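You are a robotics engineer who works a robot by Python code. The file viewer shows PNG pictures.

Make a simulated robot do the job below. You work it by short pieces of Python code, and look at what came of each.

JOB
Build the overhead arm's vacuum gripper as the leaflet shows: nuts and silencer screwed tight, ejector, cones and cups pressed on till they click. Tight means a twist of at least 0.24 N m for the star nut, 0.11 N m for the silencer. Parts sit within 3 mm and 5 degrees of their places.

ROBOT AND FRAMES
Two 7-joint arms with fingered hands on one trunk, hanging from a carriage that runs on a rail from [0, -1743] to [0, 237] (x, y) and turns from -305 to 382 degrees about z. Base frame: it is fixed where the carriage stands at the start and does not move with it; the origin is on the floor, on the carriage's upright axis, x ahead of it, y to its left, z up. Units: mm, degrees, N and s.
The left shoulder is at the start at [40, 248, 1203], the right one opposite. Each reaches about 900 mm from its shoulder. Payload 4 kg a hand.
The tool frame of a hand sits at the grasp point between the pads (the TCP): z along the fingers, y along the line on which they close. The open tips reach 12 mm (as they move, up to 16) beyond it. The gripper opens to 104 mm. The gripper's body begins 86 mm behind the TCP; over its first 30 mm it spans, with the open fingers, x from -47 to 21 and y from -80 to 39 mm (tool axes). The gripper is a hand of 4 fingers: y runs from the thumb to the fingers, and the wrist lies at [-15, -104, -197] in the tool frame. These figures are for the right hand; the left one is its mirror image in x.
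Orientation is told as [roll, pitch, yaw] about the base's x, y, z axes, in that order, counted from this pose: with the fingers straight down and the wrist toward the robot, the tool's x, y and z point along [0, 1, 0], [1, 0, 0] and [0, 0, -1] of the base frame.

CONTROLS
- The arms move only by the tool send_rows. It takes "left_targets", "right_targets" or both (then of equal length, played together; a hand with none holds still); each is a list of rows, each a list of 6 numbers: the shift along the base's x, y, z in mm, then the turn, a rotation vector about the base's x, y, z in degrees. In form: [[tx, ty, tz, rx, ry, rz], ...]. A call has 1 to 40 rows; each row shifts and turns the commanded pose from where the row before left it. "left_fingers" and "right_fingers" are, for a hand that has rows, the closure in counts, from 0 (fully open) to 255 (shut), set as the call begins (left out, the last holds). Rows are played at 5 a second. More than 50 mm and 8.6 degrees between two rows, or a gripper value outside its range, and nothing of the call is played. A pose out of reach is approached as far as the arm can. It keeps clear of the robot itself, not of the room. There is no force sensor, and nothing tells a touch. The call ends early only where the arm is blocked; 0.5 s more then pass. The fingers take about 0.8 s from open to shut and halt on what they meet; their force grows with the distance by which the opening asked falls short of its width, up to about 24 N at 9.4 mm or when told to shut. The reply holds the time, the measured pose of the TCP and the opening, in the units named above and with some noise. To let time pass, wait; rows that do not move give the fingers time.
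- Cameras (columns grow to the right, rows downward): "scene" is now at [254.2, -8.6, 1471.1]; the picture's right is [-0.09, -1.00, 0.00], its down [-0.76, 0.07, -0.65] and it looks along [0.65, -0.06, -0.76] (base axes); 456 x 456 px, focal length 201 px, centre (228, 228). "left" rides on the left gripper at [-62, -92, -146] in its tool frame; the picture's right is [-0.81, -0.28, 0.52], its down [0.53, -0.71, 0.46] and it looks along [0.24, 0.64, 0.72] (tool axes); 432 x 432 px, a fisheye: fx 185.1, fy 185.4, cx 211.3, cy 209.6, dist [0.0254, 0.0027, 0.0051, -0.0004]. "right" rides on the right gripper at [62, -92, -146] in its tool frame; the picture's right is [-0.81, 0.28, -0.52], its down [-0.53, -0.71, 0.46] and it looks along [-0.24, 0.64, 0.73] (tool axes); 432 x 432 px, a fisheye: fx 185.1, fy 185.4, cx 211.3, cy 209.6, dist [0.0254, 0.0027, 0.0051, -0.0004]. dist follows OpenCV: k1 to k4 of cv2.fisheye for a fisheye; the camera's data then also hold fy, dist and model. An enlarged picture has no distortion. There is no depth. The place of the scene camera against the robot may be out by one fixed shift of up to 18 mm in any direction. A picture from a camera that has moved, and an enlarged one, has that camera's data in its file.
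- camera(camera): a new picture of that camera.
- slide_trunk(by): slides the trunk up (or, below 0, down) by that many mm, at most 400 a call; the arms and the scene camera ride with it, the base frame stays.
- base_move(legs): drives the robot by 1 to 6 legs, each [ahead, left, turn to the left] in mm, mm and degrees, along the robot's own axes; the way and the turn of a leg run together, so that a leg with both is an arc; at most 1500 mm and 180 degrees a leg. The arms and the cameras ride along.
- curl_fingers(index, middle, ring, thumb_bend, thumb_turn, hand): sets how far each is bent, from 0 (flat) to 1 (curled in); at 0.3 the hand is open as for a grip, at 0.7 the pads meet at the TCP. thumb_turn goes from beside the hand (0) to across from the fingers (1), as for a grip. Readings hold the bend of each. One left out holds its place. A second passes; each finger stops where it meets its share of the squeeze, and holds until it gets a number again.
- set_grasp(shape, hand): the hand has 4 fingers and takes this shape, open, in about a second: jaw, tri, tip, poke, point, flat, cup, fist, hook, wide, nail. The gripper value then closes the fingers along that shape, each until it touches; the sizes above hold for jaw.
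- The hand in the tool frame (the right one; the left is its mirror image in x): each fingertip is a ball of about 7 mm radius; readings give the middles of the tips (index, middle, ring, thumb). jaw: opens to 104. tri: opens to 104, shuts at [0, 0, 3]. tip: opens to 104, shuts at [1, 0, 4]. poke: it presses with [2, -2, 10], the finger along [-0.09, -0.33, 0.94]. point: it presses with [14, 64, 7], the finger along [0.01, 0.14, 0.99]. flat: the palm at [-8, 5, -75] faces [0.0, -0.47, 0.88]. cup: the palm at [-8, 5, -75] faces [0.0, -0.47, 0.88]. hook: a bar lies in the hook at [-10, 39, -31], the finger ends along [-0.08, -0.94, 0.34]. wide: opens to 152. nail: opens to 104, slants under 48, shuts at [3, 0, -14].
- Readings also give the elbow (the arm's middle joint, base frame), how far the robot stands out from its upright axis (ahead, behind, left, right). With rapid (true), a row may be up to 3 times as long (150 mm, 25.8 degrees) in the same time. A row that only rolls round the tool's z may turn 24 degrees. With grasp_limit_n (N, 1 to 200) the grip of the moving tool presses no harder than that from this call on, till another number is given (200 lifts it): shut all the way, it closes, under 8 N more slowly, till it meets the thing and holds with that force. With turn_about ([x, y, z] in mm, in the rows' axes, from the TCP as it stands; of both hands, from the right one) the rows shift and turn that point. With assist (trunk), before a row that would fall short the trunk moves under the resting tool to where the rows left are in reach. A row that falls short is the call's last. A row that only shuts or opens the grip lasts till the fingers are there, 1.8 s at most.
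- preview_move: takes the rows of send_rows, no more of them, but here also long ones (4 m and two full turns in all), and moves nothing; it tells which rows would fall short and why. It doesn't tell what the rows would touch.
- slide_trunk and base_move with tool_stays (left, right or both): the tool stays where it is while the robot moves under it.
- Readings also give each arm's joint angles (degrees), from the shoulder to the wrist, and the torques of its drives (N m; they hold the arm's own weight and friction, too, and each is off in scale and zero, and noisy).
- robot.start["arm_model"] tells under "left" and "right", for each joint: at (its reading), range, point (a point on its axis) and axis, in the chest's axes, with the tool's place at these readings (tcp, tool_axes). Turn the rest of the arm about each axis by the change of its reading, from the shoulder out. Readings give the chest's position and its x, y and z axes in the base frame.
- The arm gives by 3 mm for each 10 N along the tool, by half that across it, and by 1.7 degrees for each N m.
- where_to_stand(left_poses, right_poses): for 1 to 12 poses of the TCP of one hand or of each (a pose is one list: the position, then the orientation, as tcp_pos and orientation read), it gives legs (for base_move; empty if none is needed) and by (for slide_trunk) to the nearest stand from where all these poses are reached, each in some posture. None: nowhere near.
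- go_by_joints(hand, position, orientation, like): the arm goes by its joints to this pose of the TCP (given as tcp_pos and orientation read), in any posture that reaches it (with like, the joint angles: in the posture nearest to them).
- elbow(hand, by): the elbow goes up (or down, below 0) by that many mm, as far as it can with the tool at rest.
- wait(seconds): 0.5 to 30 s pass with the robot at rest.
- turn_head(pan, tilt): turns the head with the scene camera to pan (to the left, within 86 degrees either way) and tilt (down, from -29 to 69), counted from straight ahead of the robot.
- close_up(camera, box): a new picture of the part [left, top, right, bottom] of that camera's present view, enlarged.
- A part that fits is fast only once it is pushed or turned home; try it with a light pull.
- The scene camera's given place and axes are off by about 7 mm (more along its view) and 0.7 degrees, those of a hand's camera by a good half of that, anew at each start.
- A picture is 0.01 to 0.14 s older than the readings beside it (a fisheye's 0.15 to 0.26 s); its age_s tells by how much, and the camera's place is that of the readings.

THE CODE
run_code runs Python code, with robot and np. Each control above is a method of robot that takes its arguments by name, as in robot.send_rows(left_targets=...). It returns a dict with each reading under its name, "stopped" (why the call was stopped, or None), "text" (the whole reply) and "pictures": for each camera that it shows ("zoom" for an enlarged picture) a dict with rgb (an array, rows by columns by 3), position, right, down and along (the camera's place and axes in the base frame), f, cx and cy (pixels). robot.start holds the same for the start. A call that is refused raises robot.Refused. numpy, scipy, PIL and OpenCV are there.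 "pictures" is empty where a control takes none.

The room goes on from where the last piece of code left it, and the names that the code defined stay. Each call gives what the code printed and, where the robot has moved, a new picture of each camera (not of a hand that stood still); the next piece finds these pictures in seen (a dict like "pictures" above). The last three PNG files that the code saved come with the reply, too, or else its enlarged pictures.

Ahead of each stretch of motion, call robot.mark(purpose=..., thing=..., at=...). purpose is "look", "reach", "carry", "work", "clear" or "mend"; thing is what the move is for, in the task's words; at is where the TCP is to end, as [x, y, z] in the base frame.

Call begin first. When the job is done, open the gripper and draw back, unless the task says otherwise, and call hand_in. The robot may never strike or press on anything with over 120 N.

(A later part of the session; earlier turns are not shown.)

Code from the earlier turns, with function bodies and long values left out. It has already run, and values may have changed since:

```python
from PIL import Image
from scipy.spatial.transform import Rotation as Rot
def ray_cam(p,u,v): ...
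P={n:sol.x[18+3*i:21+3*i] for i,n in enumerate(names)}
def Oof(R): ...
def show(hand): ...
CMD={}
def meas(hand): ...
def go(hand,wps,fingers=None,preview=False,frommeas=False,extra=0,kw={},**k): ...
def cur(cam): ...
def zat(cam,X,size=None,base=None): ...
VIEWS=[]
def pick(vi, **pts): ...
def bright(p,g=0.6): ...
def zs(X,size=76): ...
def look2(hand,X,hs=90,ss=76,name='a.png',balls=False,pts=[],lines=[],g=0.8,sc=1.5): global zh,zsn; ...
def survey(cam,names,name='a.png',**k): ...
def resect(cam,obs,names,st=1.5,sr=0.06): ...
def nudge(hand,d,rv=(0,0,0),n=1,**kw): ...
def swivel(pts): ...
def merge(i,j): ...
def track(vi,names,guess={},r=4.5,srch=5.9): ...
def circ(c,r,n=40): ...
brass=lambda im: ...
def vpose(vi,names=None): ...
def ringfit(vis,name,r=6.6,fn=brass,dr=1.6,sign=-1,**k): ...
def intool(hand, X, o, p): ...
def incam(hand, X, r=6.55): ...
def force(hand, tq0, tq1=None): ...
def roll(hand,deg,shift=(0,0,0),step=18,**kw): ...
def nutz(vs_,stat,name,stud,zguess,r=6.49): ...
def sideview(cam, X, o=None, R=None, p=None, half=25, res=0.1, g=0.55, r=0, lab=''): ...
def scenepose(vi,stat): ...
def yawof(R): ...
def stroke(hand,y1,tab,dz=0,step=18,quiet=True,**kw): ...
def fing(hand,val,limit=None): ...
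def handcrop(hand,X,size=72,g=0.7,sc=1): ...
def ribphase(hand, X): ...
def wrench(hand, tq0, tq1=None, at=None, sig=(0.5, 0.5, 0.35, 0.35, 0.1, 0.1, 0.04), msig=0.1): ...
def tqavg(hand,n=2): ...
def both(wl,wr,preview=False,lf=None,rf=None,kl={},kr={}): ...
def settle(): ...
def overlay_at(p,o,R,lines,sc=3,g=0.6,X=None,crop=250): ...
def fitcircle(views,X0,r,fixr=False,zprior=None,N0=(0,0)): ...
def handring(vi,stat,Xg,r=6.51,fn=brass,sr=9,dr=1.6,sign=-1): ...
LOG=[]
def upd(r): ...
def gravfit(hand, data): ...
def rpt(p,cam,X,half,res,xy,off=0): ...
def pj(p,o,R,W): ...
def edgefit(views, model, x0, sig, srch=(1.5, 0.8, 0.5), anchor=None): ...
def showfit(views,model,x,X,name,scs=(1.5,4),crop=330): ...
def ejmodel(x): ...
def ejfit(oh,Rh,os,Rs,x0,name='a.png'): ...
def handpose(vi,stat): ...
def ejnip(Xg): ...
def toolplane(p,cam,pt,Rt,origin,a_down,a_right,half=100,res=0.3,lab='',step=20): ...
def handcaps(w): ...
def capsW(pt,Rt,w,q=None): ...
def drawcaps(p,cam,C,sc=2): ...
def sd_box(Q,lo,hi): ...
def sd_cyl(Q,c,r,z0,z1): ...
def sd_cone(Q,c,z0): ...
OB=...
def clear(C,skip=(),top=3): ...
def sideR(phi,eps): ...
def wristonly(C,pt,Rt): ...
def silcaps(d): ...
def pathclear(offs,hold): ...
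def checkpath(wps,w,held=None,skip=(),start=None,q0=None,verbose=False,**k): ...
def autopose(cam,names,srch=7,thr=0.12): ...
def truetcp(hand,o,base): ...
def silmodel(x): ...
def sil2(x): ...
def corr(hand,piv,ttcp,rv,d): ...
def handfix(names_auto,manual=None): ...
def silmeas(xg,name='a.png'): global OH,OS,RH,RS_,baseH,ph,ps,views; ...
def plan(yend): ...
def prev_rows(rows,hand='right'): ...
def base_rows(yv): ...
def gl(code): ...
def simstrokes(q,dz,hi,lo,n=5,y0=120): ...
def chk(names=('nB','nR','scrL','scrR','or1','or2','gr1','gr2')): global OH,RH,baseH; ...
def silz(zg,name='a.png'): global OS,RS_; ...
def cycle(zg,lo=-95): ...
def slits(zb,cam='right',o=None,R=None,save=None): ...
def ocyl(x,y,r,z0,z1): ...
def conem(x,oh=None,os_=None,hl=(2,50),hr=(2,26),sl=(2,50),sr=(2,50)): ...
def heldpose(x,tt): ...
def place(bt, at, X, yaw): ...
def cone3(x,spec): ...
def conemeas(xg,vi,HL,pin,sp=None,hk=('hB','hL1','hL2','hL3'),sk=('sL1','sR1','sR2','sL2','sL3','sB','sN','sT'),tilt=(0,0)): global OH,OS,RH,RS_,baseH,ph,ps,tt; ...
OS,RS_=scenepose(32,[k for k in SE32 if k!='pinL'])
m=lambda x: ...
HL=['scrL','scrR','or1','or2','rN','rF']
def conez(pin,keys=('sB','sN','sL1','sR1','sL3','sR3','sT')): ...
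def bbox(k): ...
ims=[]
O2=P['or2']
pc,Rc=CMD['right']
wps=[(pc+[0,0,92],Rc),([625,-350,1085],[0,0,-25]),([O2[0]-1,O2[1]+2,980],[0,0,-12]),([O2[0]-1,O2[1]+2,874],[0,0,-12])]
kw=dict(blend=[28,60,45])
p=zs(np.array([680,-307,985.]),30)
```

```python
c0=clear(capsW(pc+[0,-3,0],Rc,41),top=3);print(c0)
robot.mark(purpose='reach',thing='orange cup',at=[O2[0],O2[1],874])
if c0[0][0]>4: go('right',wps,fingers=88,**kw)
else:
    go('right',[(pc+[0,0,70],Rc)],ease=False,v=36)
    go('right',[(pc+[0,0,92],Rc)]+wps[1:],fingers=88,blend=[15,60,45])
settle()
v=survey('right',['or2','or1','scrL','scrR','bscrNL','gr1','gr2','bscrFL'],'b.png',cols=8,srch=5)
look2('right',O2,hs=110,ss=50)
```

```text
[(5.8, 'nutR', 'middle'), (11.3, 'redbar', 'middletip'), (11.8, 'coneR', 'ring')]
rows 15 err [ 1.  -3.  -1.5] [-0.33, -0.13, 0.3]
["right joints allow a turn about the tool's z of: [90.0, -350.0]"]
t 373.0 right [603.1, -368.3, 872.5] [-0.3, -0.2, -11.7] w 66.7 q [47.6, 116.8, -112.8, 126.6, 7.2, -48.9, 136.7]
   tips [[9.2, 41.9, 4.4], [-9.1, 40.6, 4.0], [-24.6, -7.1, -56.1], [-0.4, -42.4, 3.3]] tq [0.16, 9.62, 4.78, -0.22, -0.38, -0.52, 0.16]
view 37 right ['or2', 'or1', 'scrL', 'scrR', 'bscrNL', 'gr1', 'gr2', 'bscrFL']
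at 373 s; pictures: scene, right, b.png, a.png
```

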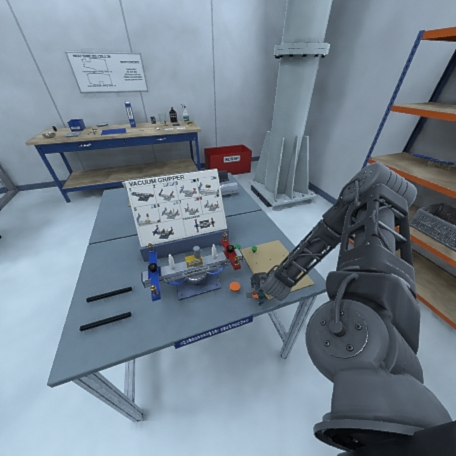

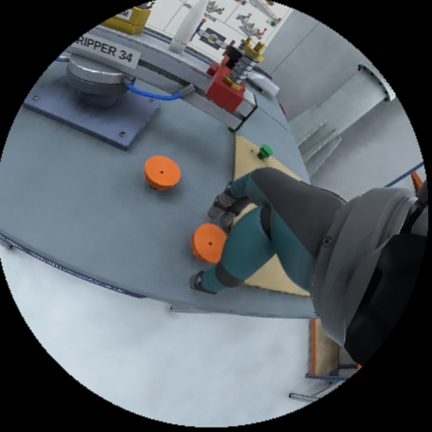

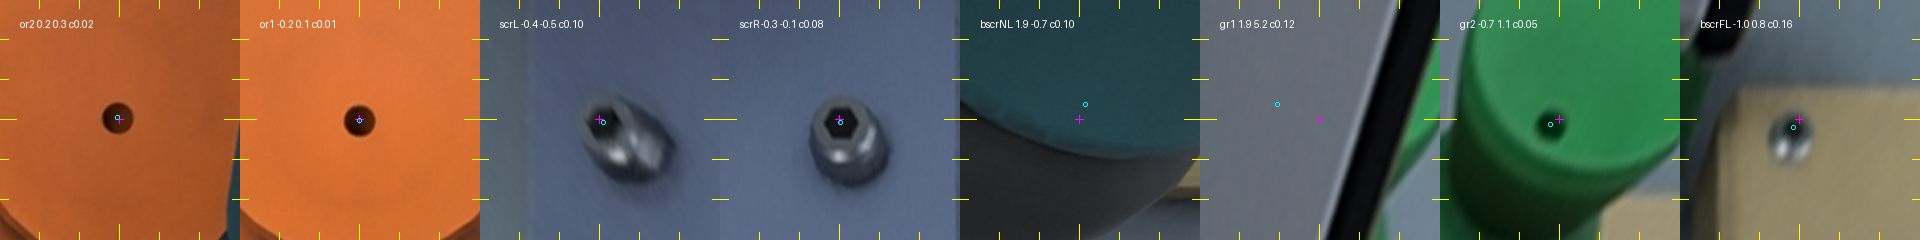

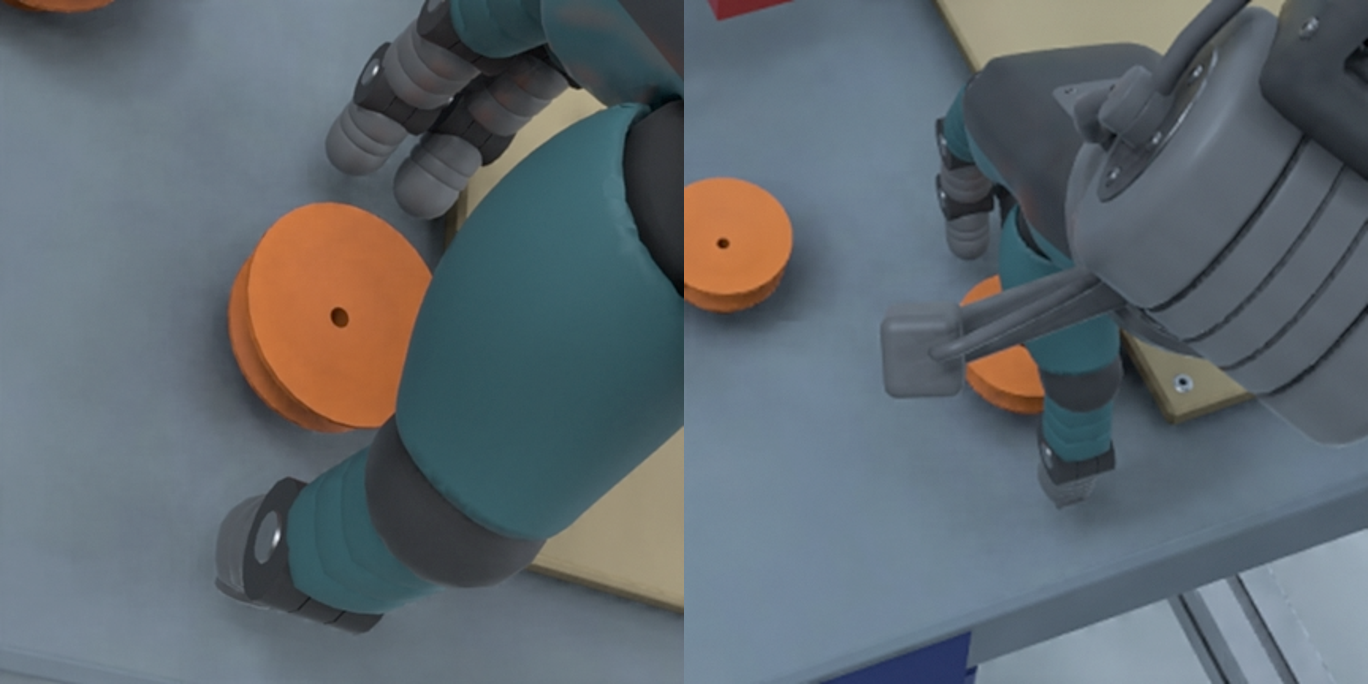

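```python
pick(37,bscrNL=None,gr1=None,bscrFL=None);ob=VIEWS[37]['obs'];baseH=VIEWS[37]['base']
OH,RH,e=resect('right',ob,list(ob),1.5,0.1);print(np.round(e,2))
tt=truetcp('right',OH,baseH);print('true tcp',tt,'cmd',CMD['right'][0],'cup in tool',meas('right')[1].T@(O2-tt))
SE32=['nB','nR','scrL','scrR','or1','gr1']
OS,RS_=scenepose(32,SE32)
def cupm(x,g,arcs):
    # x: mouth xyz, tilt; g: lip r,h, ridge r,h, hole r,h, stem r
    c=x[:3];Rm=Rot.from_rotvec(np.radians(np.r_[x[3:5],0])).as_matrix();ax=Rm[:,2];out={}
    for k,(a0,a1) in arcs.items():
        o_=OH if k[0]=='h' else OS;d=o_-c;d=d-ax*(d@ax);d/=np.linalg.norm(d);s=np.cross(ax,d)
        r,h={'L':g[0:2],'R':g[2:4],'H':g[4:6],'S':(g[6],0)}[k[1]]
        th=np.radians(np.linspace(a0,a1,max(8,int(abs(a1-a0)/(7 if k[1]!='H' else 24)))))[:,None];out[k]=c+r*(np.cos(th)*d+np.sin(th)*s)+h*ax
    return out
O1=P['or1'];ph=zat('right',O1+[0,0,-5],60);ps=zs(O1+[0,0,-5],30)
arcs={'hL':(0,353),'hR':(-80,80),'hH':(0,340),'hS':(-40,40),'sL':(0,353),'sR':(-70,70),'sH':(0,340)}
m=lambda y:cupm(np.r_[y[:2],849.5,0,0],y[2:],arcs)
views=[(ph,OH,RH,['hL','hR','hH','hS'],1),(ps,OS,RS_,['sL','sR','sH'],1)]
y,D=edgefit(views,m,np.r_[O1[:2],21.3,25.5,19,15.5,1.9,22.2,9.5],np.r_[1,1,1,1,2,2,.3,1,1],srch=(1.2,.8,.5,.3));print(np.round(y,2).tolist())
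showfit(views,m,y,O1+[0,0,-5],'a.png',scs=(2,2.4),crop=380);GO=y[2:].copy()
```

```text
[-0.4  0.2  0.7 -0.   0.  -0.1]
true tcp [ 603.4 -369.1  873.5] cmd [ 602.1 -365.3  874. ] cup in tool [ 1.7 -0.6  1.9]
[665.16, -295.07, 21.02, 26.3, 19.32, 14.9, 1.87, 21.88, 9.55]
at 373 s; pictures: a.png
```

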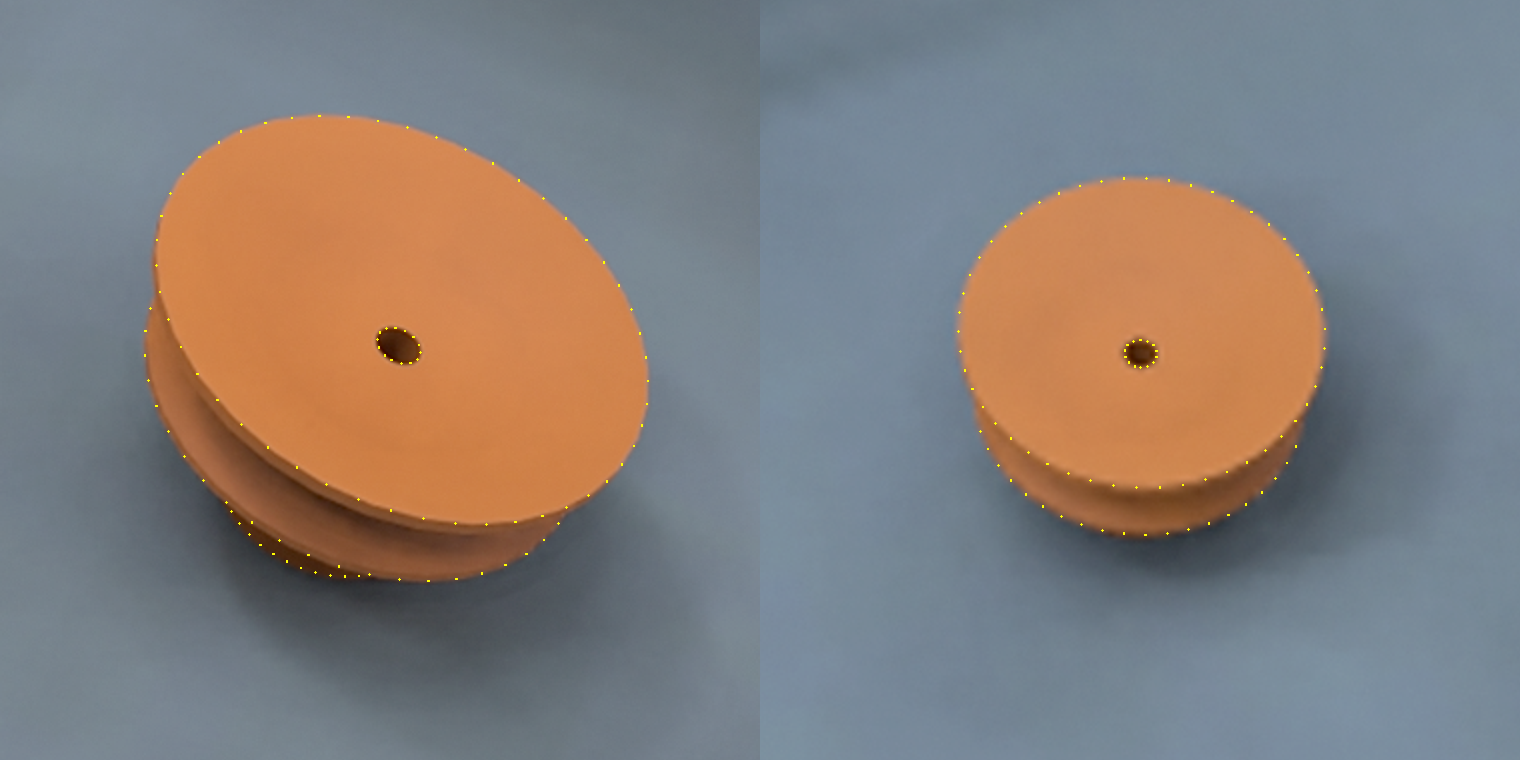

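```python
nudge('right',[1.0,1.6,0])
fing('right',255,limit=9)
look2('right',O2,hs=80,ss=40,lines=[circ(np.r_[O2[:2],875.8],21)])
```

```text
err [ 1.6 -4.5 -0.8] [-0.33, -0.13, 0.3]
t 374.1 right [604.7, -368.2, 873.2] [-0.3, -0.2, -11.7] w 66.7 q [47.5, 116.8, -112.4, 126.6, 7.7, -48.9, 136.3]
   tips [[9.2, 41.9, 4.4], [-9.1, 40.6, 4.0], [-24.6, -7.1, -56.1], [-0.4, -42.4, 3.3]] tq [0.17, 9.22, 4.81, 0.17, -0.45, -0.54, 0.13]
fingers 255 err [ 1.4 -4.3 -1. ] w 35.3 tq [-0.04, 9.05, 4.88, -0.36, -0.39, -0.57, 0.19] tips [[8.7, 22.4, 3.7], [-8.6, 23.4, 4.5], [-0.2, -27.1, 3.0]]
at 376 s; pictures: scene, right, a.png
```

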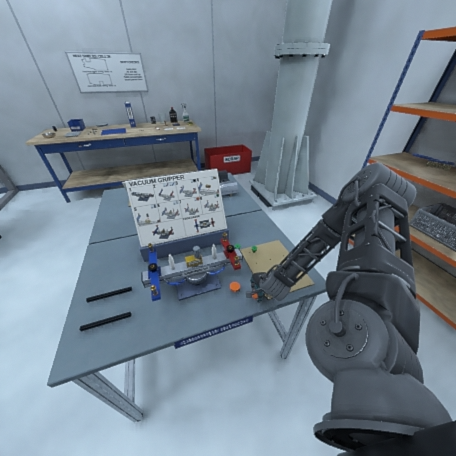

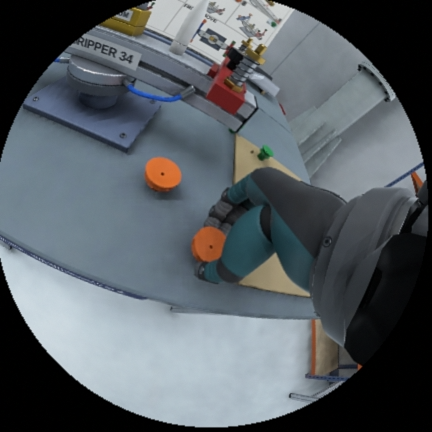

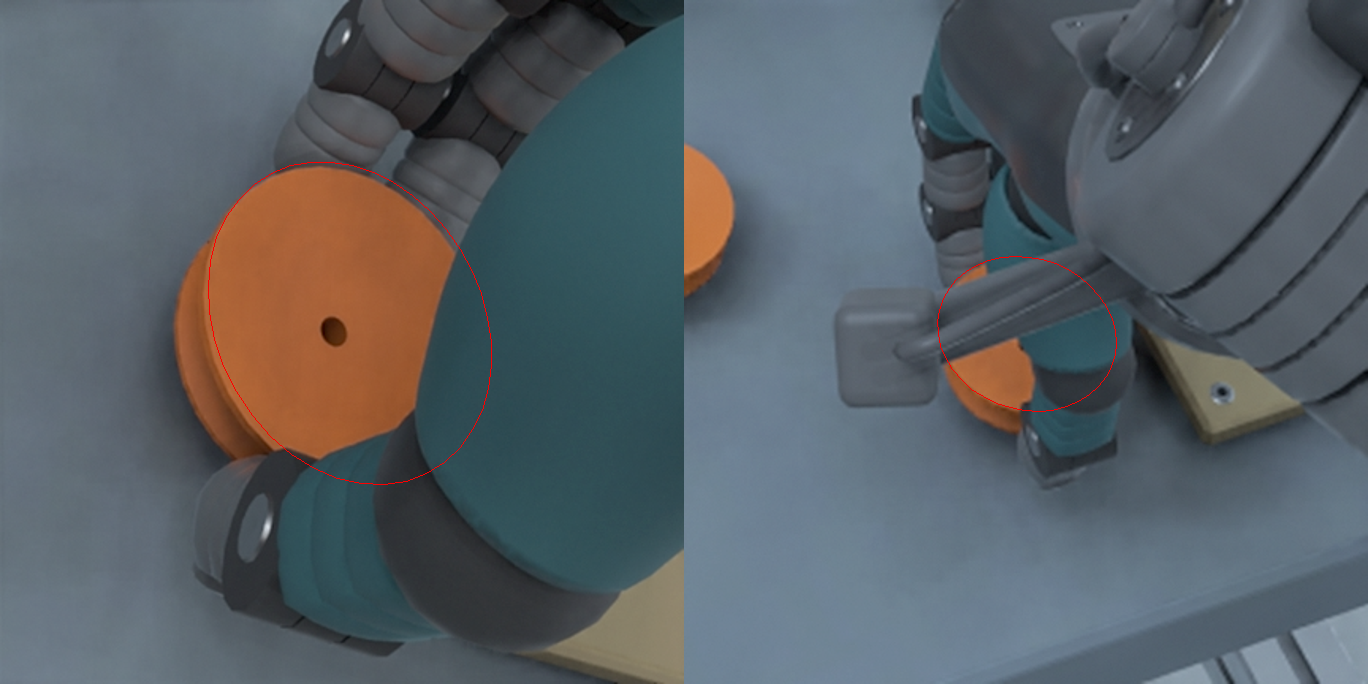

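```python
OH,RH=handpose(37,['or1','scrL','scrR','gr2']);baseH=cur('right');tt=truetcp('right',OH,baseH)
AO={'hL':(-150,25),'hR':(-65,20),'hH':(0,340)}
ph=zat('right',O2,60);m=lambda x:cupm(x,GO,AO);views=[(ph,OH,RH,list(AO),1)]
x,D=edgefit(views,m,np.r_[O2[:2],849.5,0,0],np.r_[3,3,1,4,4],srch=(1.5,.8,.5,.3));print(np.round(x,2).tolist())
showfit(views,m,x,O2,'a.png',scs=(1.8,),crop=380)
bt,at=heldpose(x,tt);print(tt,bt,np.round(at,3).tolist())
OB.pop('or2',None);pc,Rc=CMD['right']
pT,RT=place(bt,at,P['bF2']+[0,0,9],45);pT=pT+[-1.0,2.5,-1]
held=[(bt+at*9,bt+at*10,9.5),(bt+at*20,bt+at*21,21)]
wps=[(pc+[0,0,90],Rc),([615,-290,1095],[0,0,0]),([800,-50,1105],[0,0,38]),(pT+[0,0,35],RT),(pT,RT)]
kw=dict(blend=[60,100,40,20])
q,end=checkpath(wps,26,held=held,**kw);r=go('right',wps,preview=True,**kw);print(pT,Oof(RT))
```

```text
resect [-0.61, -0.19, 0.75, 0.04, -0.02, -0.1] ['or1', 'scrL', 'scrR', 'gr2']
[601.9, -367.29, 849.47, 0.22, -0.27]
[ 604.7 -367.7  874.4] [-0.  -2.9 24.9] [-0.01, -0.0, -1.0]
19 rows; least clearances [(7.0, 18, 'bF2', 'held'), (11.0, 0, 'table', 'held'), (19.4, 17, 'bF2', 'held'), (26.2, 3, 'redbar', 'index')] q end [-58. 117.  28.  62. 117. -33.   3.] margin 8 elbow [ 554.9 -299.5 1369.3]
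19 rows: every row is in reach
right fingertips at the last pose, as now bent (base frame): [[880.0, 27.0, 1060.0], [893.0, 15.0, 1060.0], [883.0, -17.0, 1121.0], [851.0, -14.0, 1061.0]]
[ 869.8    7.4 1063.9] [-0.6  0.  45. ]
at 376 s; pictures: scene, a.png
```

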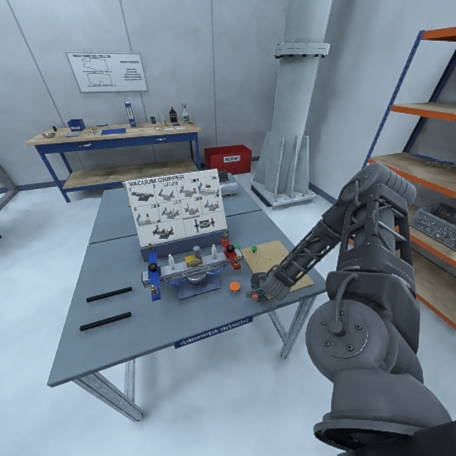

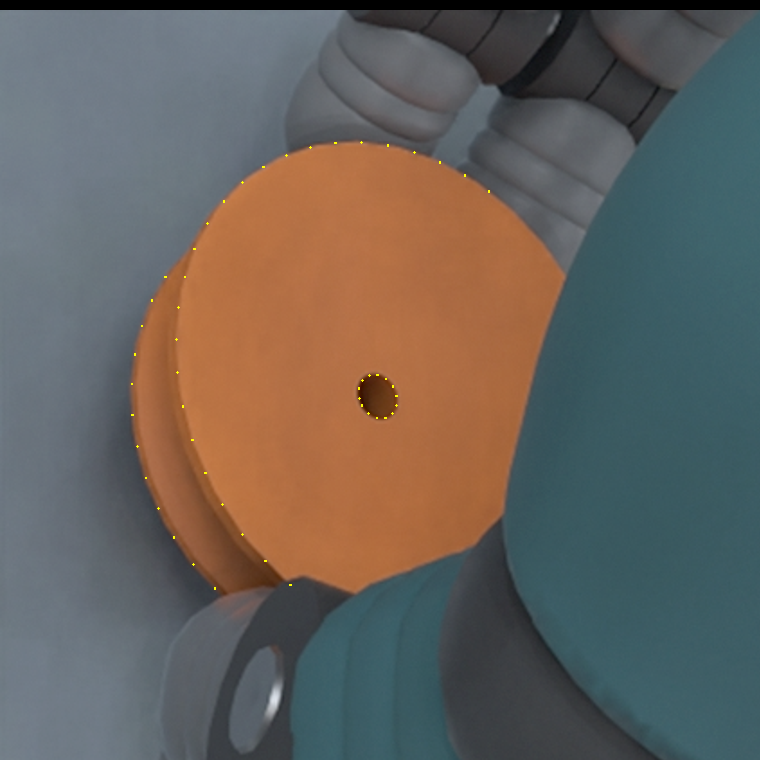

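```python
pT,RT=place(bt,at,P['bF2']+[0,0,18],62);pT=pT+[-1.0,2.5,-1]
wps=[(pc+[0,0,90],Rc),([612,-290,1095],[0,0,0]),([800,-50,1108],[0,0,50]),(pT+[0,0,30],RT),(pT,RT)]
q,end=checkpath(wps,26,held=held,**kw);r=go('right',wps,preview=True,**kw)
if 'every row' in r['text']:
    robot.mark(purpose='carry',thing='orange cup',at=pT.tolist())
    go('right',wps,**kw);settle()
    v=survey('right',['bF2','nB','bN2','scrL','scrR','or1','rF','rN','nR'],'b.png',cols=5,srch=5)
    look2('right',P['bF2']+[0,0,20],hs=90,ss=36)
```

```text
19 rows; least clearances [(10.9, 0, 'table', 'held'), (16.0, 18, 'bF2', 'held'), (26.7, 3, 'redbar', 'index'), (28.3, 17, 'bF2', 'held')] q end [-63. 117.  35.  54. 137. -40. -32.] margin 3 elbow [ 557.3 -294.9 1356.3]
19 rows: every row is in reach
right fingertips at the last pose, as now bent (base frame): [[872.0, 29.0, 1069.0], [889.0, 22.0, 1069.0], [888.0, -12.0, 1130.0], [857.0, -18.0, 1070.0]]
rows 19 err [ 0.8 -3.4  0.2] [-0.04, -0.12, 0.3]
["right joints allow a turn about the tool's z of: [110.0, -20.0]"]
t 380.2 right [869.9, 4.5, 1073.1] [-0.7, 0.0, 62.3] w 31.9 q [49.1, 58.7, -20.2, 54.1, 67.9, -68.3, -24.7]
   tips [[9.7, 20.8, 4.0], [-7.9, 22.0, 4.5], [-25.2, -4.4, -65.9], [0.5, -26.0, 2.5]] tq [15.73, 11.18, 6.93, 3.93, 0.28, 0.71, 0.09]
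view 38 right ['bF2', 'nB', 'bN2', 'scrL', 'scrR']
at 381 s; pictures: scene, right, b.png, a.png
```

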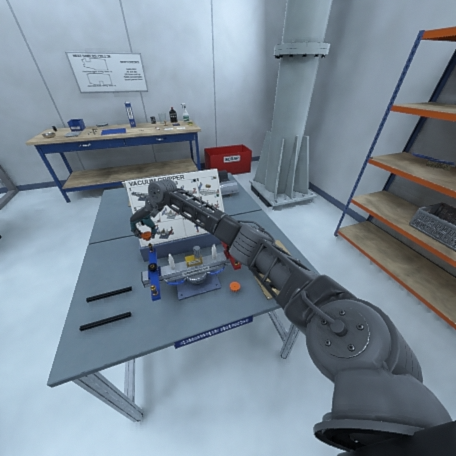

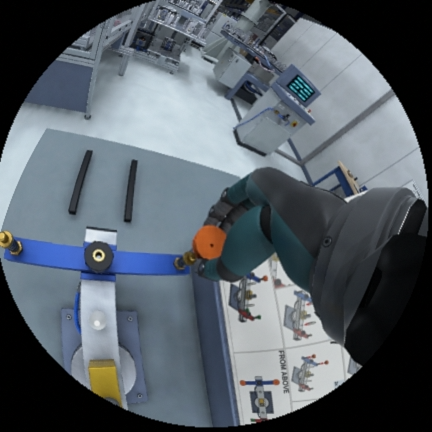

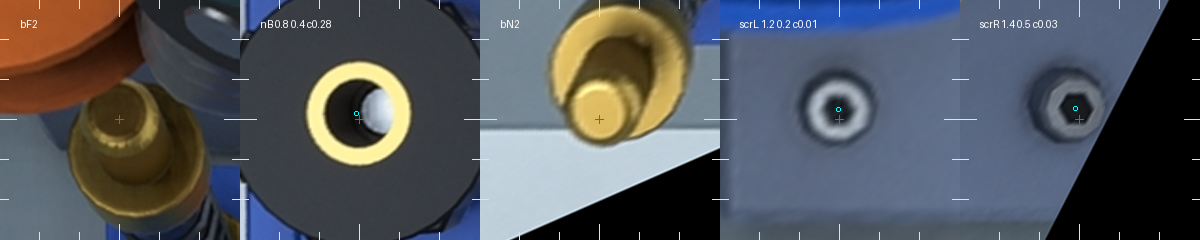

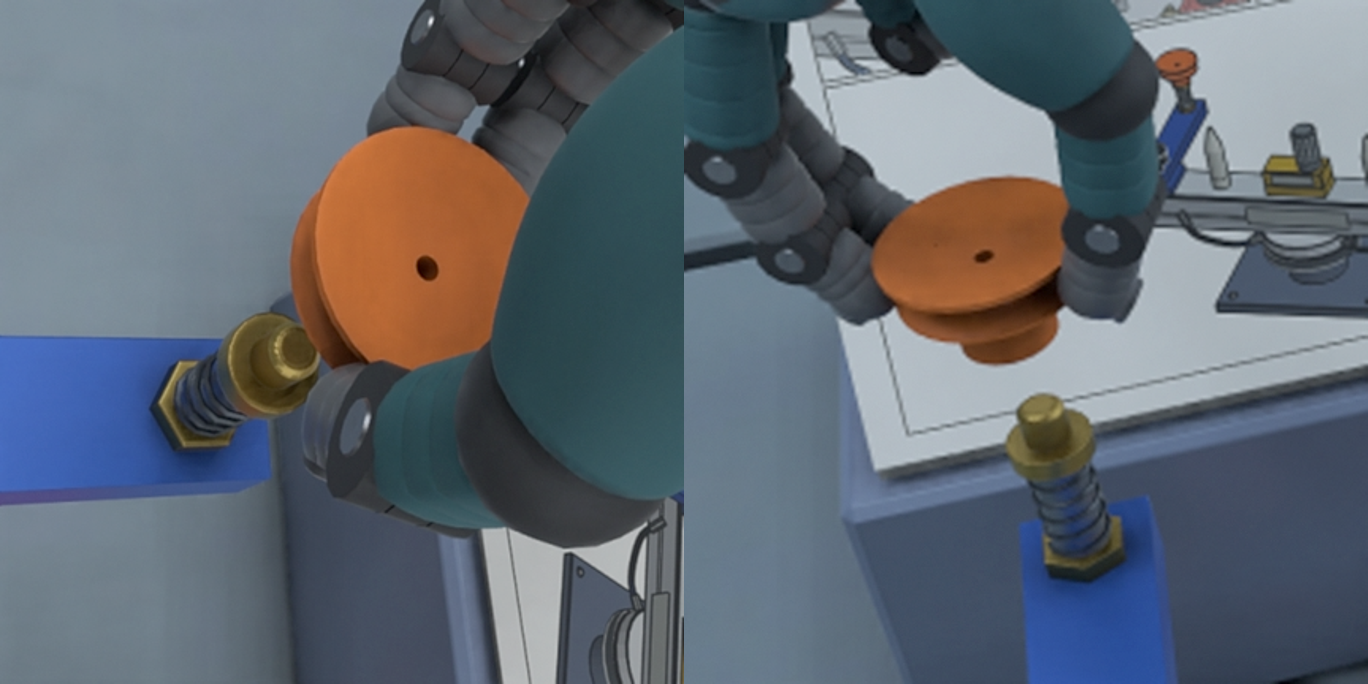

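```python
pick(38,bF2=(118,117),nB=(359,113),bN2=(598,113));ob=VIEWS[38]['obs'];baseH=VIEWS[38]['base']
OH,RH,e=resect('right',ob,list(ob),1.5,0.12);print(np.round(e,2),{n:round(float(np.linalg.norm(np.cross(P[n]-OH,RH@ray_cam(*ob[n][:3])))),1) for n in ob})
SE32=['nB','nR','scrL','scrR','or1','gr1','bN2']
def spose():
    global OS,RS_
    ks=[k for k in SE32 if k in VIEWS[32]['obs']];o=track(32,ks,r=6);ks=[k for k in ks if o[k][4]>0.93]
    OS,RS_,e=resect('scene',o,ks,st=0.4,sr=0.06);print('scene',np.round(e,2).tolist(),ks)
pick(32,bN2=(1080,355));spose();tt=truetcp('right',OH,baseH)
def postm(x,g,arcs):
    # x: top centre; g: top r, collar r, collar depth
    out={}
    for k,(a0,a1) in arcs.items():
        o_=OH if k[0]=='h' else OS;d=np.r_[(o_-x[:3])[:2],0];d/=np.linalg.norm(d);s=np.cross([0,0,1],d)
        r,h={'T':(g[0],0),'C':(g[1],-g[2]),'D':(g[1],-g[3])}[k[1]]
        th=np.radians(np.linspace(a0,a1,max(8,int(abs(a1-a0)/14))))[:,None];out[k]=x[:3]+r*(np.cos(th)*d+np.sin(th)*s)+[0,0,h]
    return out
B=P['bF2'];ph=zat('right',B+[0,0,25],72);ps=zs(B+[0,0,18],30)
AP={'hT':(0,345),'hC':(-130,100),'sT':(110,250),'sC':(-130,130),'sD':(-70,70)}
mp=lambda y:postm(y[:3],y[3:],AP);vw=[(ph,OH,RH,['hT','hC'],1),(ps,OS,RS_,['sT','sC','sD'],1)]
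y,D=edgefit(vw,mp,np.r_[B,3.2,8.5,9.5,13.5],np.r_[1,1,1,.5,.5,1.5,2],srch=(.9,.6,.4));print('post',np.round(y,2).tolist())
AO={'hL':(-175,35),'hR':(-65,20),'hH':(0,340),'sL':(-190,50),'sR':(-60,20),'sH':(0,340),'sS':(-60,60)}
m=lambda x:cupm(x,GO,AO);views=[(ph,OH,RH,[k for k in AO if k[0]=='h'],1),(ps,OS,RS_,[k for k in AO if k[0]=='s'],1)]
Rt=meas('right')[1]
x,D=edgefit(views,m,np.r_[tt+Rt@bt,0,0],np.r_[3,3,3,6,6],srch=(2,1.2,.7,.4));print('cup',np.round(x,2).tolist(),'off',x[:3]-y[:3],heldpose(x,tt))
M={**m(x),**{'p'+k:v for k,v in mp(y).items()}}
Image.fromarray(np.hstack([overlay_at(p_,o_,R_,[v for k,v in M.items() if k.lstrip('p')[0]==c_],sc,0.7,B+[0,0,20],400) for p_,o_,R_,c_,sc in((ph,OH,RH,'h',1.8),(ps,OS,RS_,'s',2))])).save('a.png')
```

```text
[-0.3 -0.3  0.5  0.   0.1 -0.1] {'nB': 0.1, 'scrL': 0.1, 'scrR': 0.2, 'bF2': 0.2, 'bN2': 0.3}
scene [-0.09, 0.01, -0.03, -0.02, 0.01, 0.01] ['nB', 'scrL', 'scrR', 'or1', 'bN2']
post [869.55, 2.84, 1030.81, 3.41, 8.82, 9.41, 14.23]
cup [871.75, 4.09, 1049.21, -1.03, -1.46] off [ 2.2  1.2 18.4] (array([-0.8, -0.6, 24.5]), array([ 0.,  0., -1.]))
at 381 s; pictures: a.png
```

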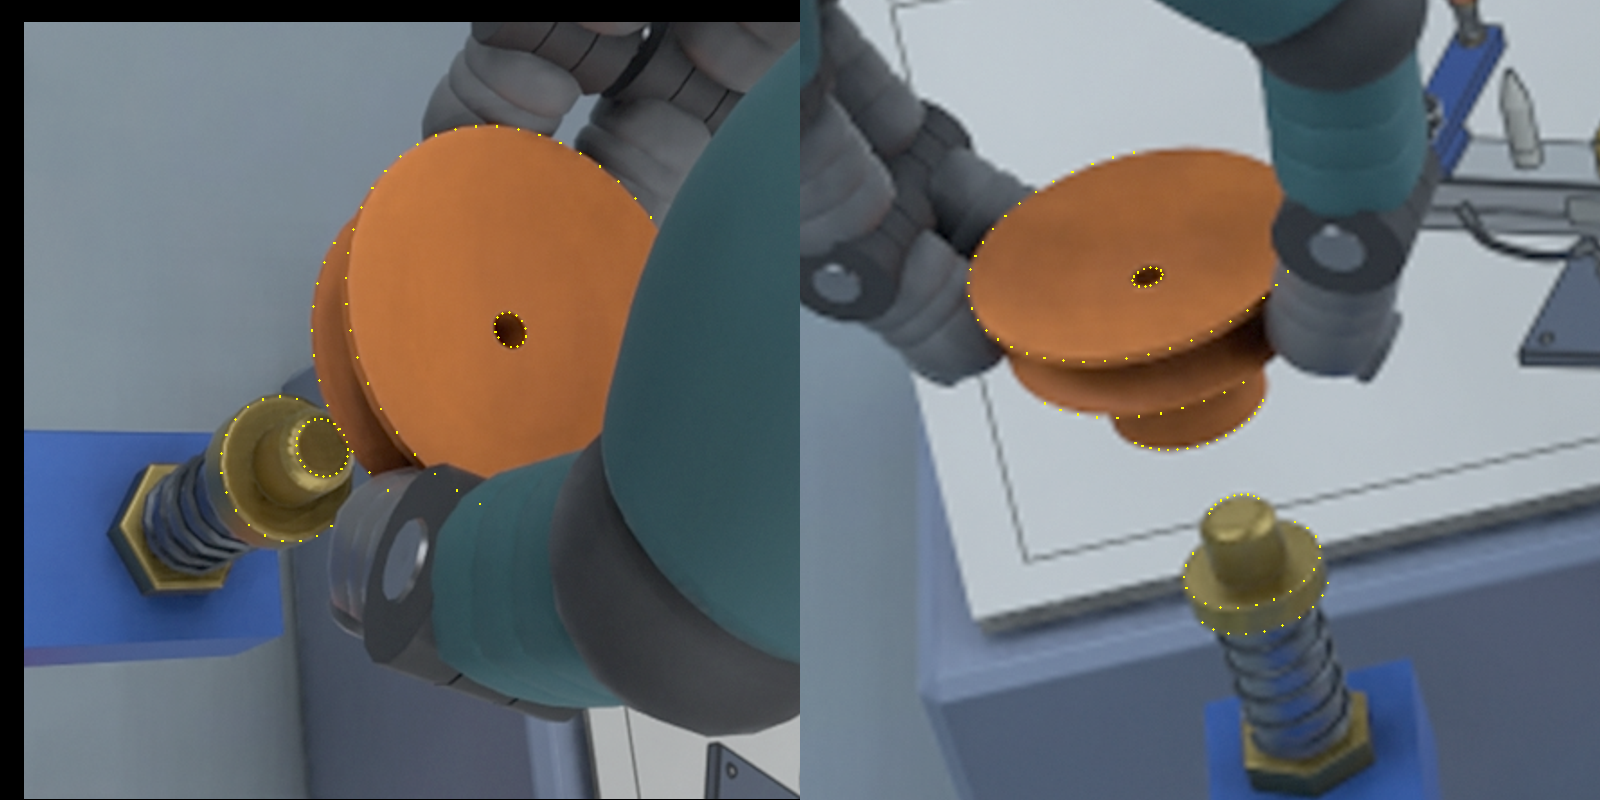

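```python
P['bF2']=y[:3].copy();GP=y[3:].copy()
def cupmeas(xg,vi,HL,post,G,AO,tilt=(0,0),hs=66,sig=(3,3,3,6,6)):
    global OH,RH,baseH,tt,ph,ps
    OH,RH=handpose(vi,HL);baseH=cur('right');tt=truetcp('right',OH,baseH);spose()
    ph=zat('right',xg+[0,0,17],hs);ps=zs(xg+[0,0,8],30)
    m=lambda x:cupm(x,G,AO);views=[(ph,OH,RH,[k for k in AO if k[0]=='h'],1),(ps,OS,RS_,[k for k in AO if k[0]=='s'],1)]
    x,D=edgefit(views,m,np.r_[xg,tilt],np.array(sig,float),srch=(2,1.2,.7,.4));print('cup',np.round(x,2).tolist(),'off',np.round(x[:3]-P[post],2).tolist(),'tcp',tt,'cmd',CMD['right'][0],'in hand',np.round(heldpose(x,tt)[0],1))
    showfit(views,m,x,xg+[0,0,10],'a.png',scs=(1.5,1.7),crop=330);return x
rv=np.r_[-x[3:5],0];d=corr('right',x[:3],tt,rv,P['bF2']+[0,0,2.5]-x[:3]);print(d)
nudge('right',d,rv,n=3);settle()
AO={'hL':(-175,10),'hR':(-65,10),'hH':(0,340),'sL':(-210,35),'sR':(-60,20),'sH':(0,340),'sS':(-60,60)}
HL=['nB','scrL','scrR','bN2']
x=cupmeas(P['bF2']+[0,0,2.5],38,HL,'bF2',GO,AO)
```

```text
[ -1.6  -1.7 -15.9]
err [ 0.4 -2.9 -0.2] [0.13, -0.18, 0.2]
t 381.8 right [867.9, 3.3, 1056.8] [1.1, -0.4, 62.2] w 32.8 q [47.3, 58.3, -19.1, 53.0, 69.7, -67.3, -25.7]
   tips [[9.0, 21.4, 4.6], [-7.9, 22.0, 4.5], [-25.2, -4.4, -65.9], [0.5, -26.7, 3.8]] tq [15.33, 11.46, 6.94, 4.26, 0.33, 0.66, 0.17]
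Traceback (most recent call last):
  File "code186", line 5, in cupmeas
    OH,RH=handpose(vi,HL);baseH=cur('right');tt=truetcp('right',OH,baseH);spose()
          ~~~~~~~~^^^^^^^
  File "code95", line 3, in handpose
    hand=VIEWS[vi]['cam'];ob=track(vi,stat);ks=[k for k in stat if ob[k][4]>0.9]
                             ~~~~~^^^^^^^^^
  File "code43", line 4, in track
    def track(vi,names,guess={},r=4.5,srch=5.9): return _track(vi,names,guess,r,srch)
                                                        ~~~~~~^^^^^^^^^^^^^^^^^^^^^^^
  File "code28", line 14, in track
    p=zat(cam,X1,base=base);p['chest']=ch
                            ~^^^^^^^^^
TypeError: 'NoneType' object does not support item assignment
at 382 s; pictures: scene, right, 2346_zoom.png, 2347_zoom.png, 2348_zoom.png
```

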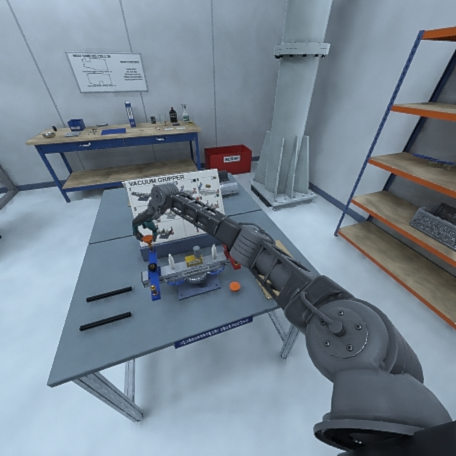

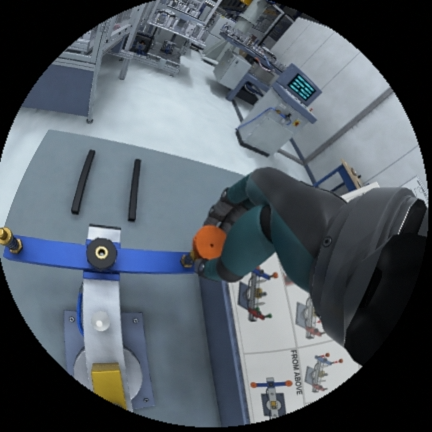

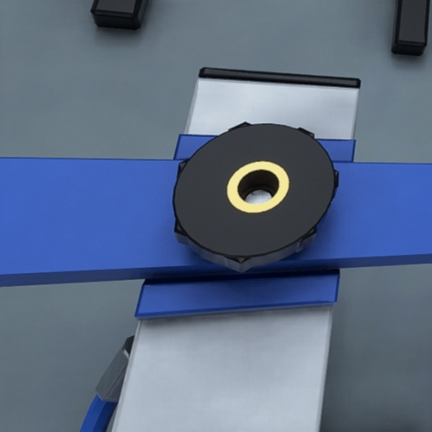

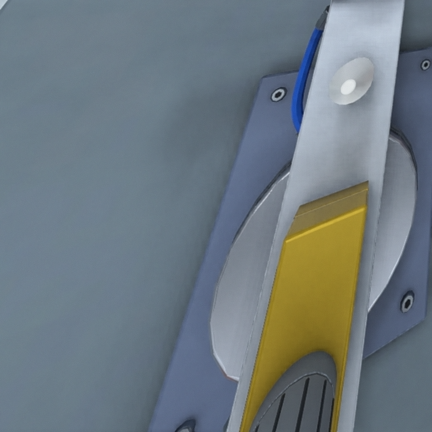

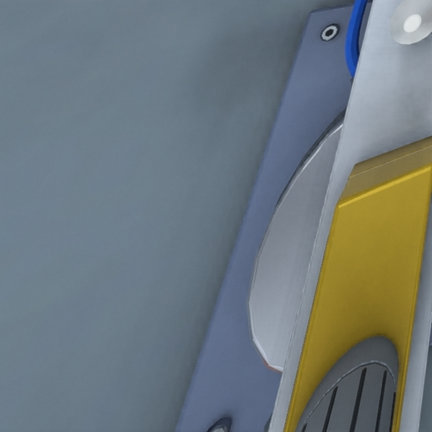

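```python
def hobs(vi,HL):
    ob={}
    for k in HL:
        try:
            o=track(vi,[k])
            if o[k][4]>0.88: ob[k]=o[k]
        except TypeError: pass
    return ob
def cupmeas(xg,vi,HL,post,G,AO,AP=None,gp=None,tilt=(0,0),hs=66,sig=(3,3,3,6,6)):
    global OH,RH,baseH,tt,ph,ps
    ob=hobs(vi,HL);OH,RH,e=resect('right',ob,list(ob),1.5,0.12);print('hand',np.round(e,2).tolist(),list(ob));baseH=cur('right');spose()
    ph=zat('right',xg+[0,0,12],hs);ps=zs(xg+[0,0,8],30)
    Dr={k:RH@ray_cam(*ob[k][:3]) for k in ob}
    def m(x):
        M=cupm(x[:5],G,AO)
        if AP: M.update({k[0]+'p'+k[1:]:v for k,v in postm(P[post],gp,AP).items()})
        return {k:(v-x[5:8] if k[0]=='h' else v) for k,v in M.items()}
    def anc(x): return np.concatenate([np.cross(P[k]-OH-x[5:8],Dr[k])/(0.06+0.0006*np.linalg.norm(P[k]-OH)) for k in Dr])*0.3
    ks=list(m(np.r_[xg,0,0,0,0,0]))
    views=[(ph,OH,RH,[k for k in ks if k[0]=='h'],1),(ps,OS,RS_,[k for k in ks if k[0]=='s'],1)]
    x,D=edgefit(views,m,np.r_[xg,tilt,0,0,0],np.r_[sig,3,3,3],srch=(1.6,1.0,.7,.4),anchor=anc)
    showfit(views,m,x,xg+[0,0,8],'a.png',scs=(1.5,1.7),crop=330)
    OH=OH+x[5:8];tt=truetcp('right',OH,baseH)
    print('cup',np.round(x,2).tolist(),'off',np.round(x[:3]-P[post],2).tolist(),'tcp',tt,'cmd',CMD['right'][0],'in hand',np.round(heldpose(x,tt)[0],1))
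    return x[:5]
AP={'hC':(-100,30),'sC':(-100,100),'sD':(-70,70)}
x=cupmeas(P['bF2']+[0,0,2.5],38,HL,'bF2',GO,AO,AP,GP)
```

```text
hand [-0.63, -0.16, 0.39, 0.0, 0.1, -0.04] ['nB', 'scrL']
scene [-0.12, 0.03, -0.02, -0.02, 0.01, 0.01] ['nB', 'scrL', 'scrR', 'or1', 'bN2']
cup [868.43, 2.81, 1034.43, -0.07, -0.07, -0.14, -0.0, -0.34] off [-1.12, -0.03, 3.62] tcp [ 868.4    4.2 1058.1] cmd [ 867.5    6.2 1057. ] in hand [-1.2 -1.4 23.7]
at 382 s; pictures: a.png
```

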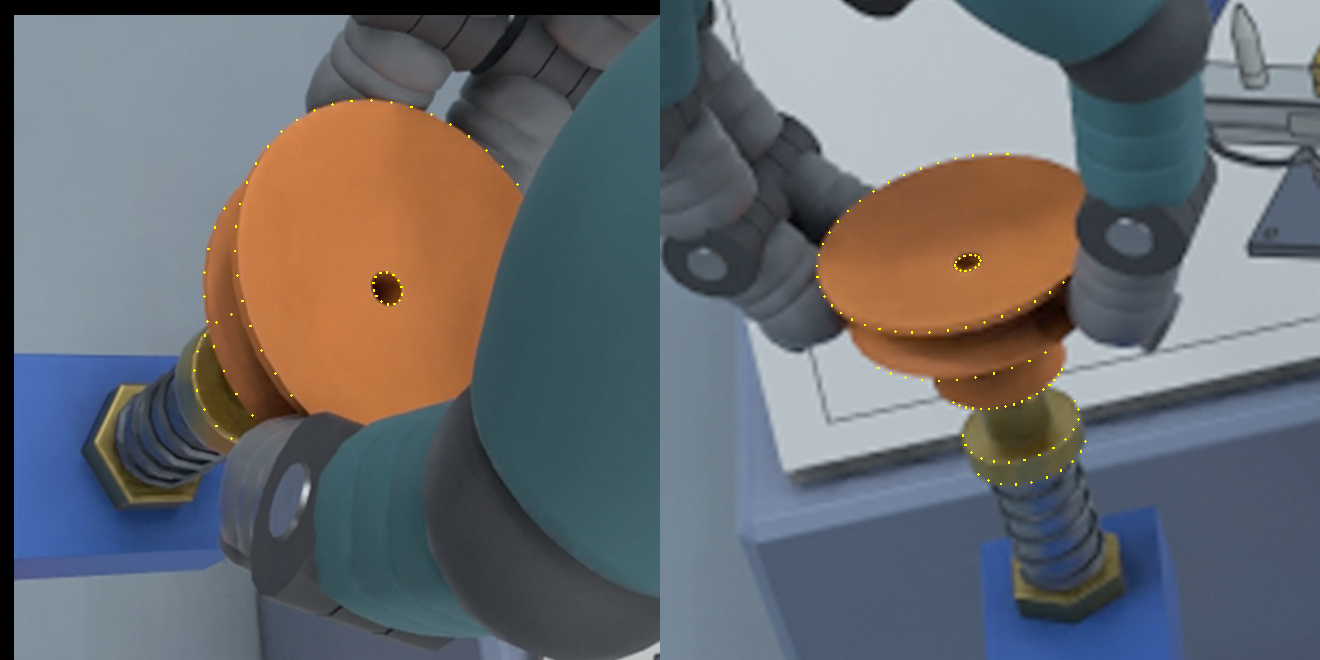

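```python
tq_free=np.mean([l[2] for l in LOG[-2:]],0)
robot.mark(purpose='work',thing='orange cup',at=(CMD['right'][0]+[0,0,-18]).tolist())
r=upd(robot.send_rows(right_targets=[[0.8,0,-2,0,0,0],[0,0,-4,0,0,0],[0,0,-3.5,0,0,0]]));CMD['right']=(CMD['right'][0]+[0.8,0,-9.5],CMD['right'][1]);show('right')
settle();wrench('right',tq_free)
AP={'sD':(-70,70)}
x=cupmeas(P['bF2']+[0,0,-6],38,HL,'bF2',GO,AO,AP,GP)
```

```text
t 383.3 right [870.1, 2.5, 1047.6] [1.1, -0.3, 62.2] w 32.8 q [46.8, 57.8, -19.0, 52.1, 69.8, -66.4, -26.5]
   tips [[9.0, 21.4, 4.6], [-7.9, 22.0, 4.5], [-25.2, -4.4, -65.9], [0.5, -26.7, 3.8]] tq [16.28, 10.75, 6.89, 4.0, 0.21, 0.39, 0.08]
F [-0.5 -1.   0.1] M [-0.0, 0.0, 0.03] sd Fz 0.7 Mz 0.08
hand [-0.3, 0.07, -0.15, 0.01, 0.01, -0.01] ['nB', 'scrL']
scene [-0.13, 0.01, 0.02, -0.01, 0.01, 0.0] ['nB', 'scrL', 'scrR', 'or1', 'bN2']
cup [869.67, 2.56, 1025.37, 0.74, 0.5, -0.02, -0.12, -0.27] off [0.12, -0.28, -5.43] tcp [ 869.8    3.7 1048.7] cmd [ 868.3    6.2 1047.5] in hand [-0.9 -1.2 23.3]
at 384 s; pictures: scene, right, a.png
```

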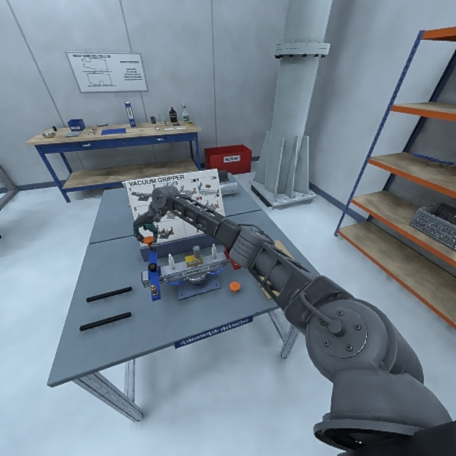

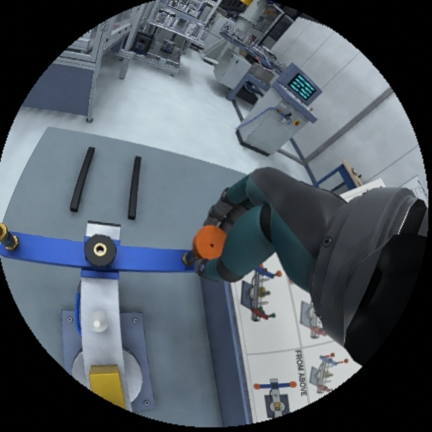

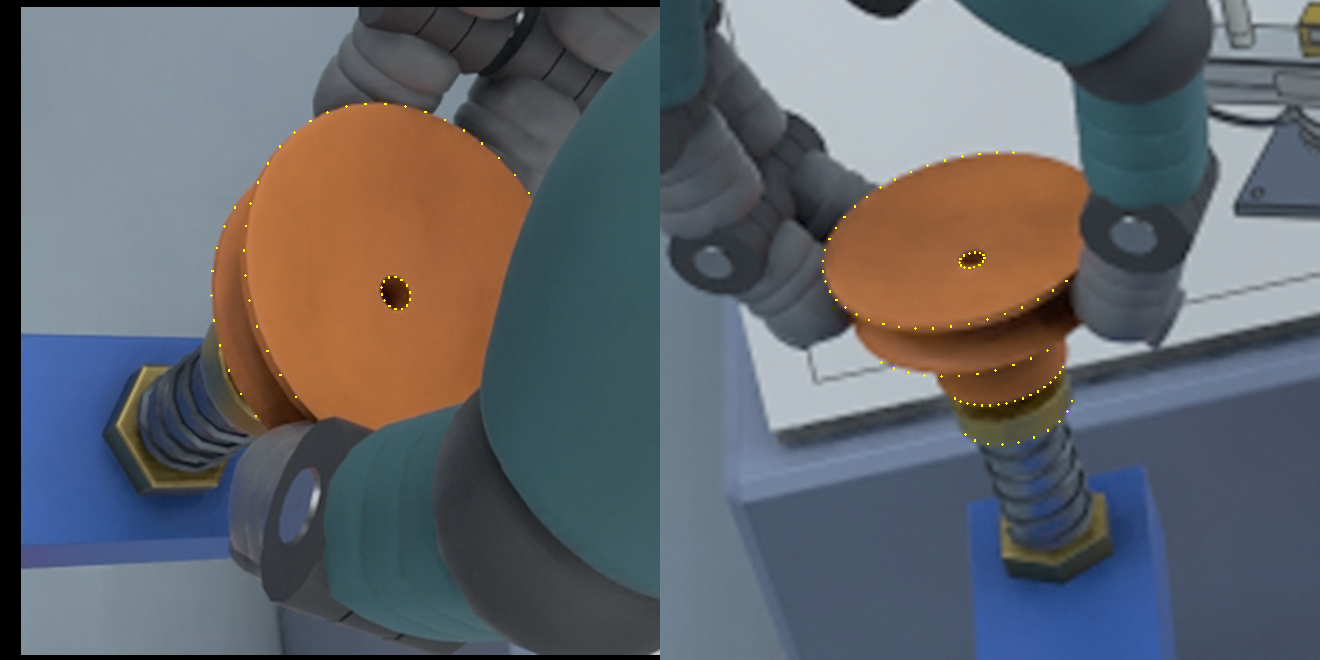

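```python
nudge('right',[0,0,-8.5],n=3,grasp_limit_n=14);settle();wrench('right',tq_free)
x=cupmeas(P['bF2']+[0,0,-9],38,HL,'bF2',GO,AO,AP,GP)
```

```text
err [ 1.7 -2.   3.7] [0.27, -0.14, 0.2]
t 384.7 right [870.0, 4.2, 1042.7] [1.2, -0.5, 62.2] w 31.4 q [46.1, 57.7, -18.7, 52.2, 70.0, -65.8, -26.6]
   tips [[8.1, 21.4, 4.3], [-8.7, 21.7, 3.5], [-25.2, -4.4, -65.9], [0.5, -26.7, 3.8]] tq [12.62, 10.61, 4.73, 1.54, -0.56, 0.45, -0.11]
F [ 2.7 -0.5 -6.8] M [-0.03, 0.0, 0.03] sd Fz 0.7 Mz 0.08
hand [-1.49, 0.38, 0.16, 0.04, 0.15, -0.06] ['nB', 'scrL']
scene [-0.12, 0.03, 0.0, -0.01, 0.01, 0.01] ['nB', 'scrL', 'scrR', 'or1', 'bN2']
cup [869.42, 2.81, 1021.63, -0.6, -0.01, -0.07, 0.04, -0.46] off [-0.13, -0.03, -9.18] tcp [ 869.6    4.3 1044.2] cmd [ 868.3    6.2 1039. ] in hand [-1.  -1.6 22.6]
at 385 s; pictures: scene, right, a.png
```

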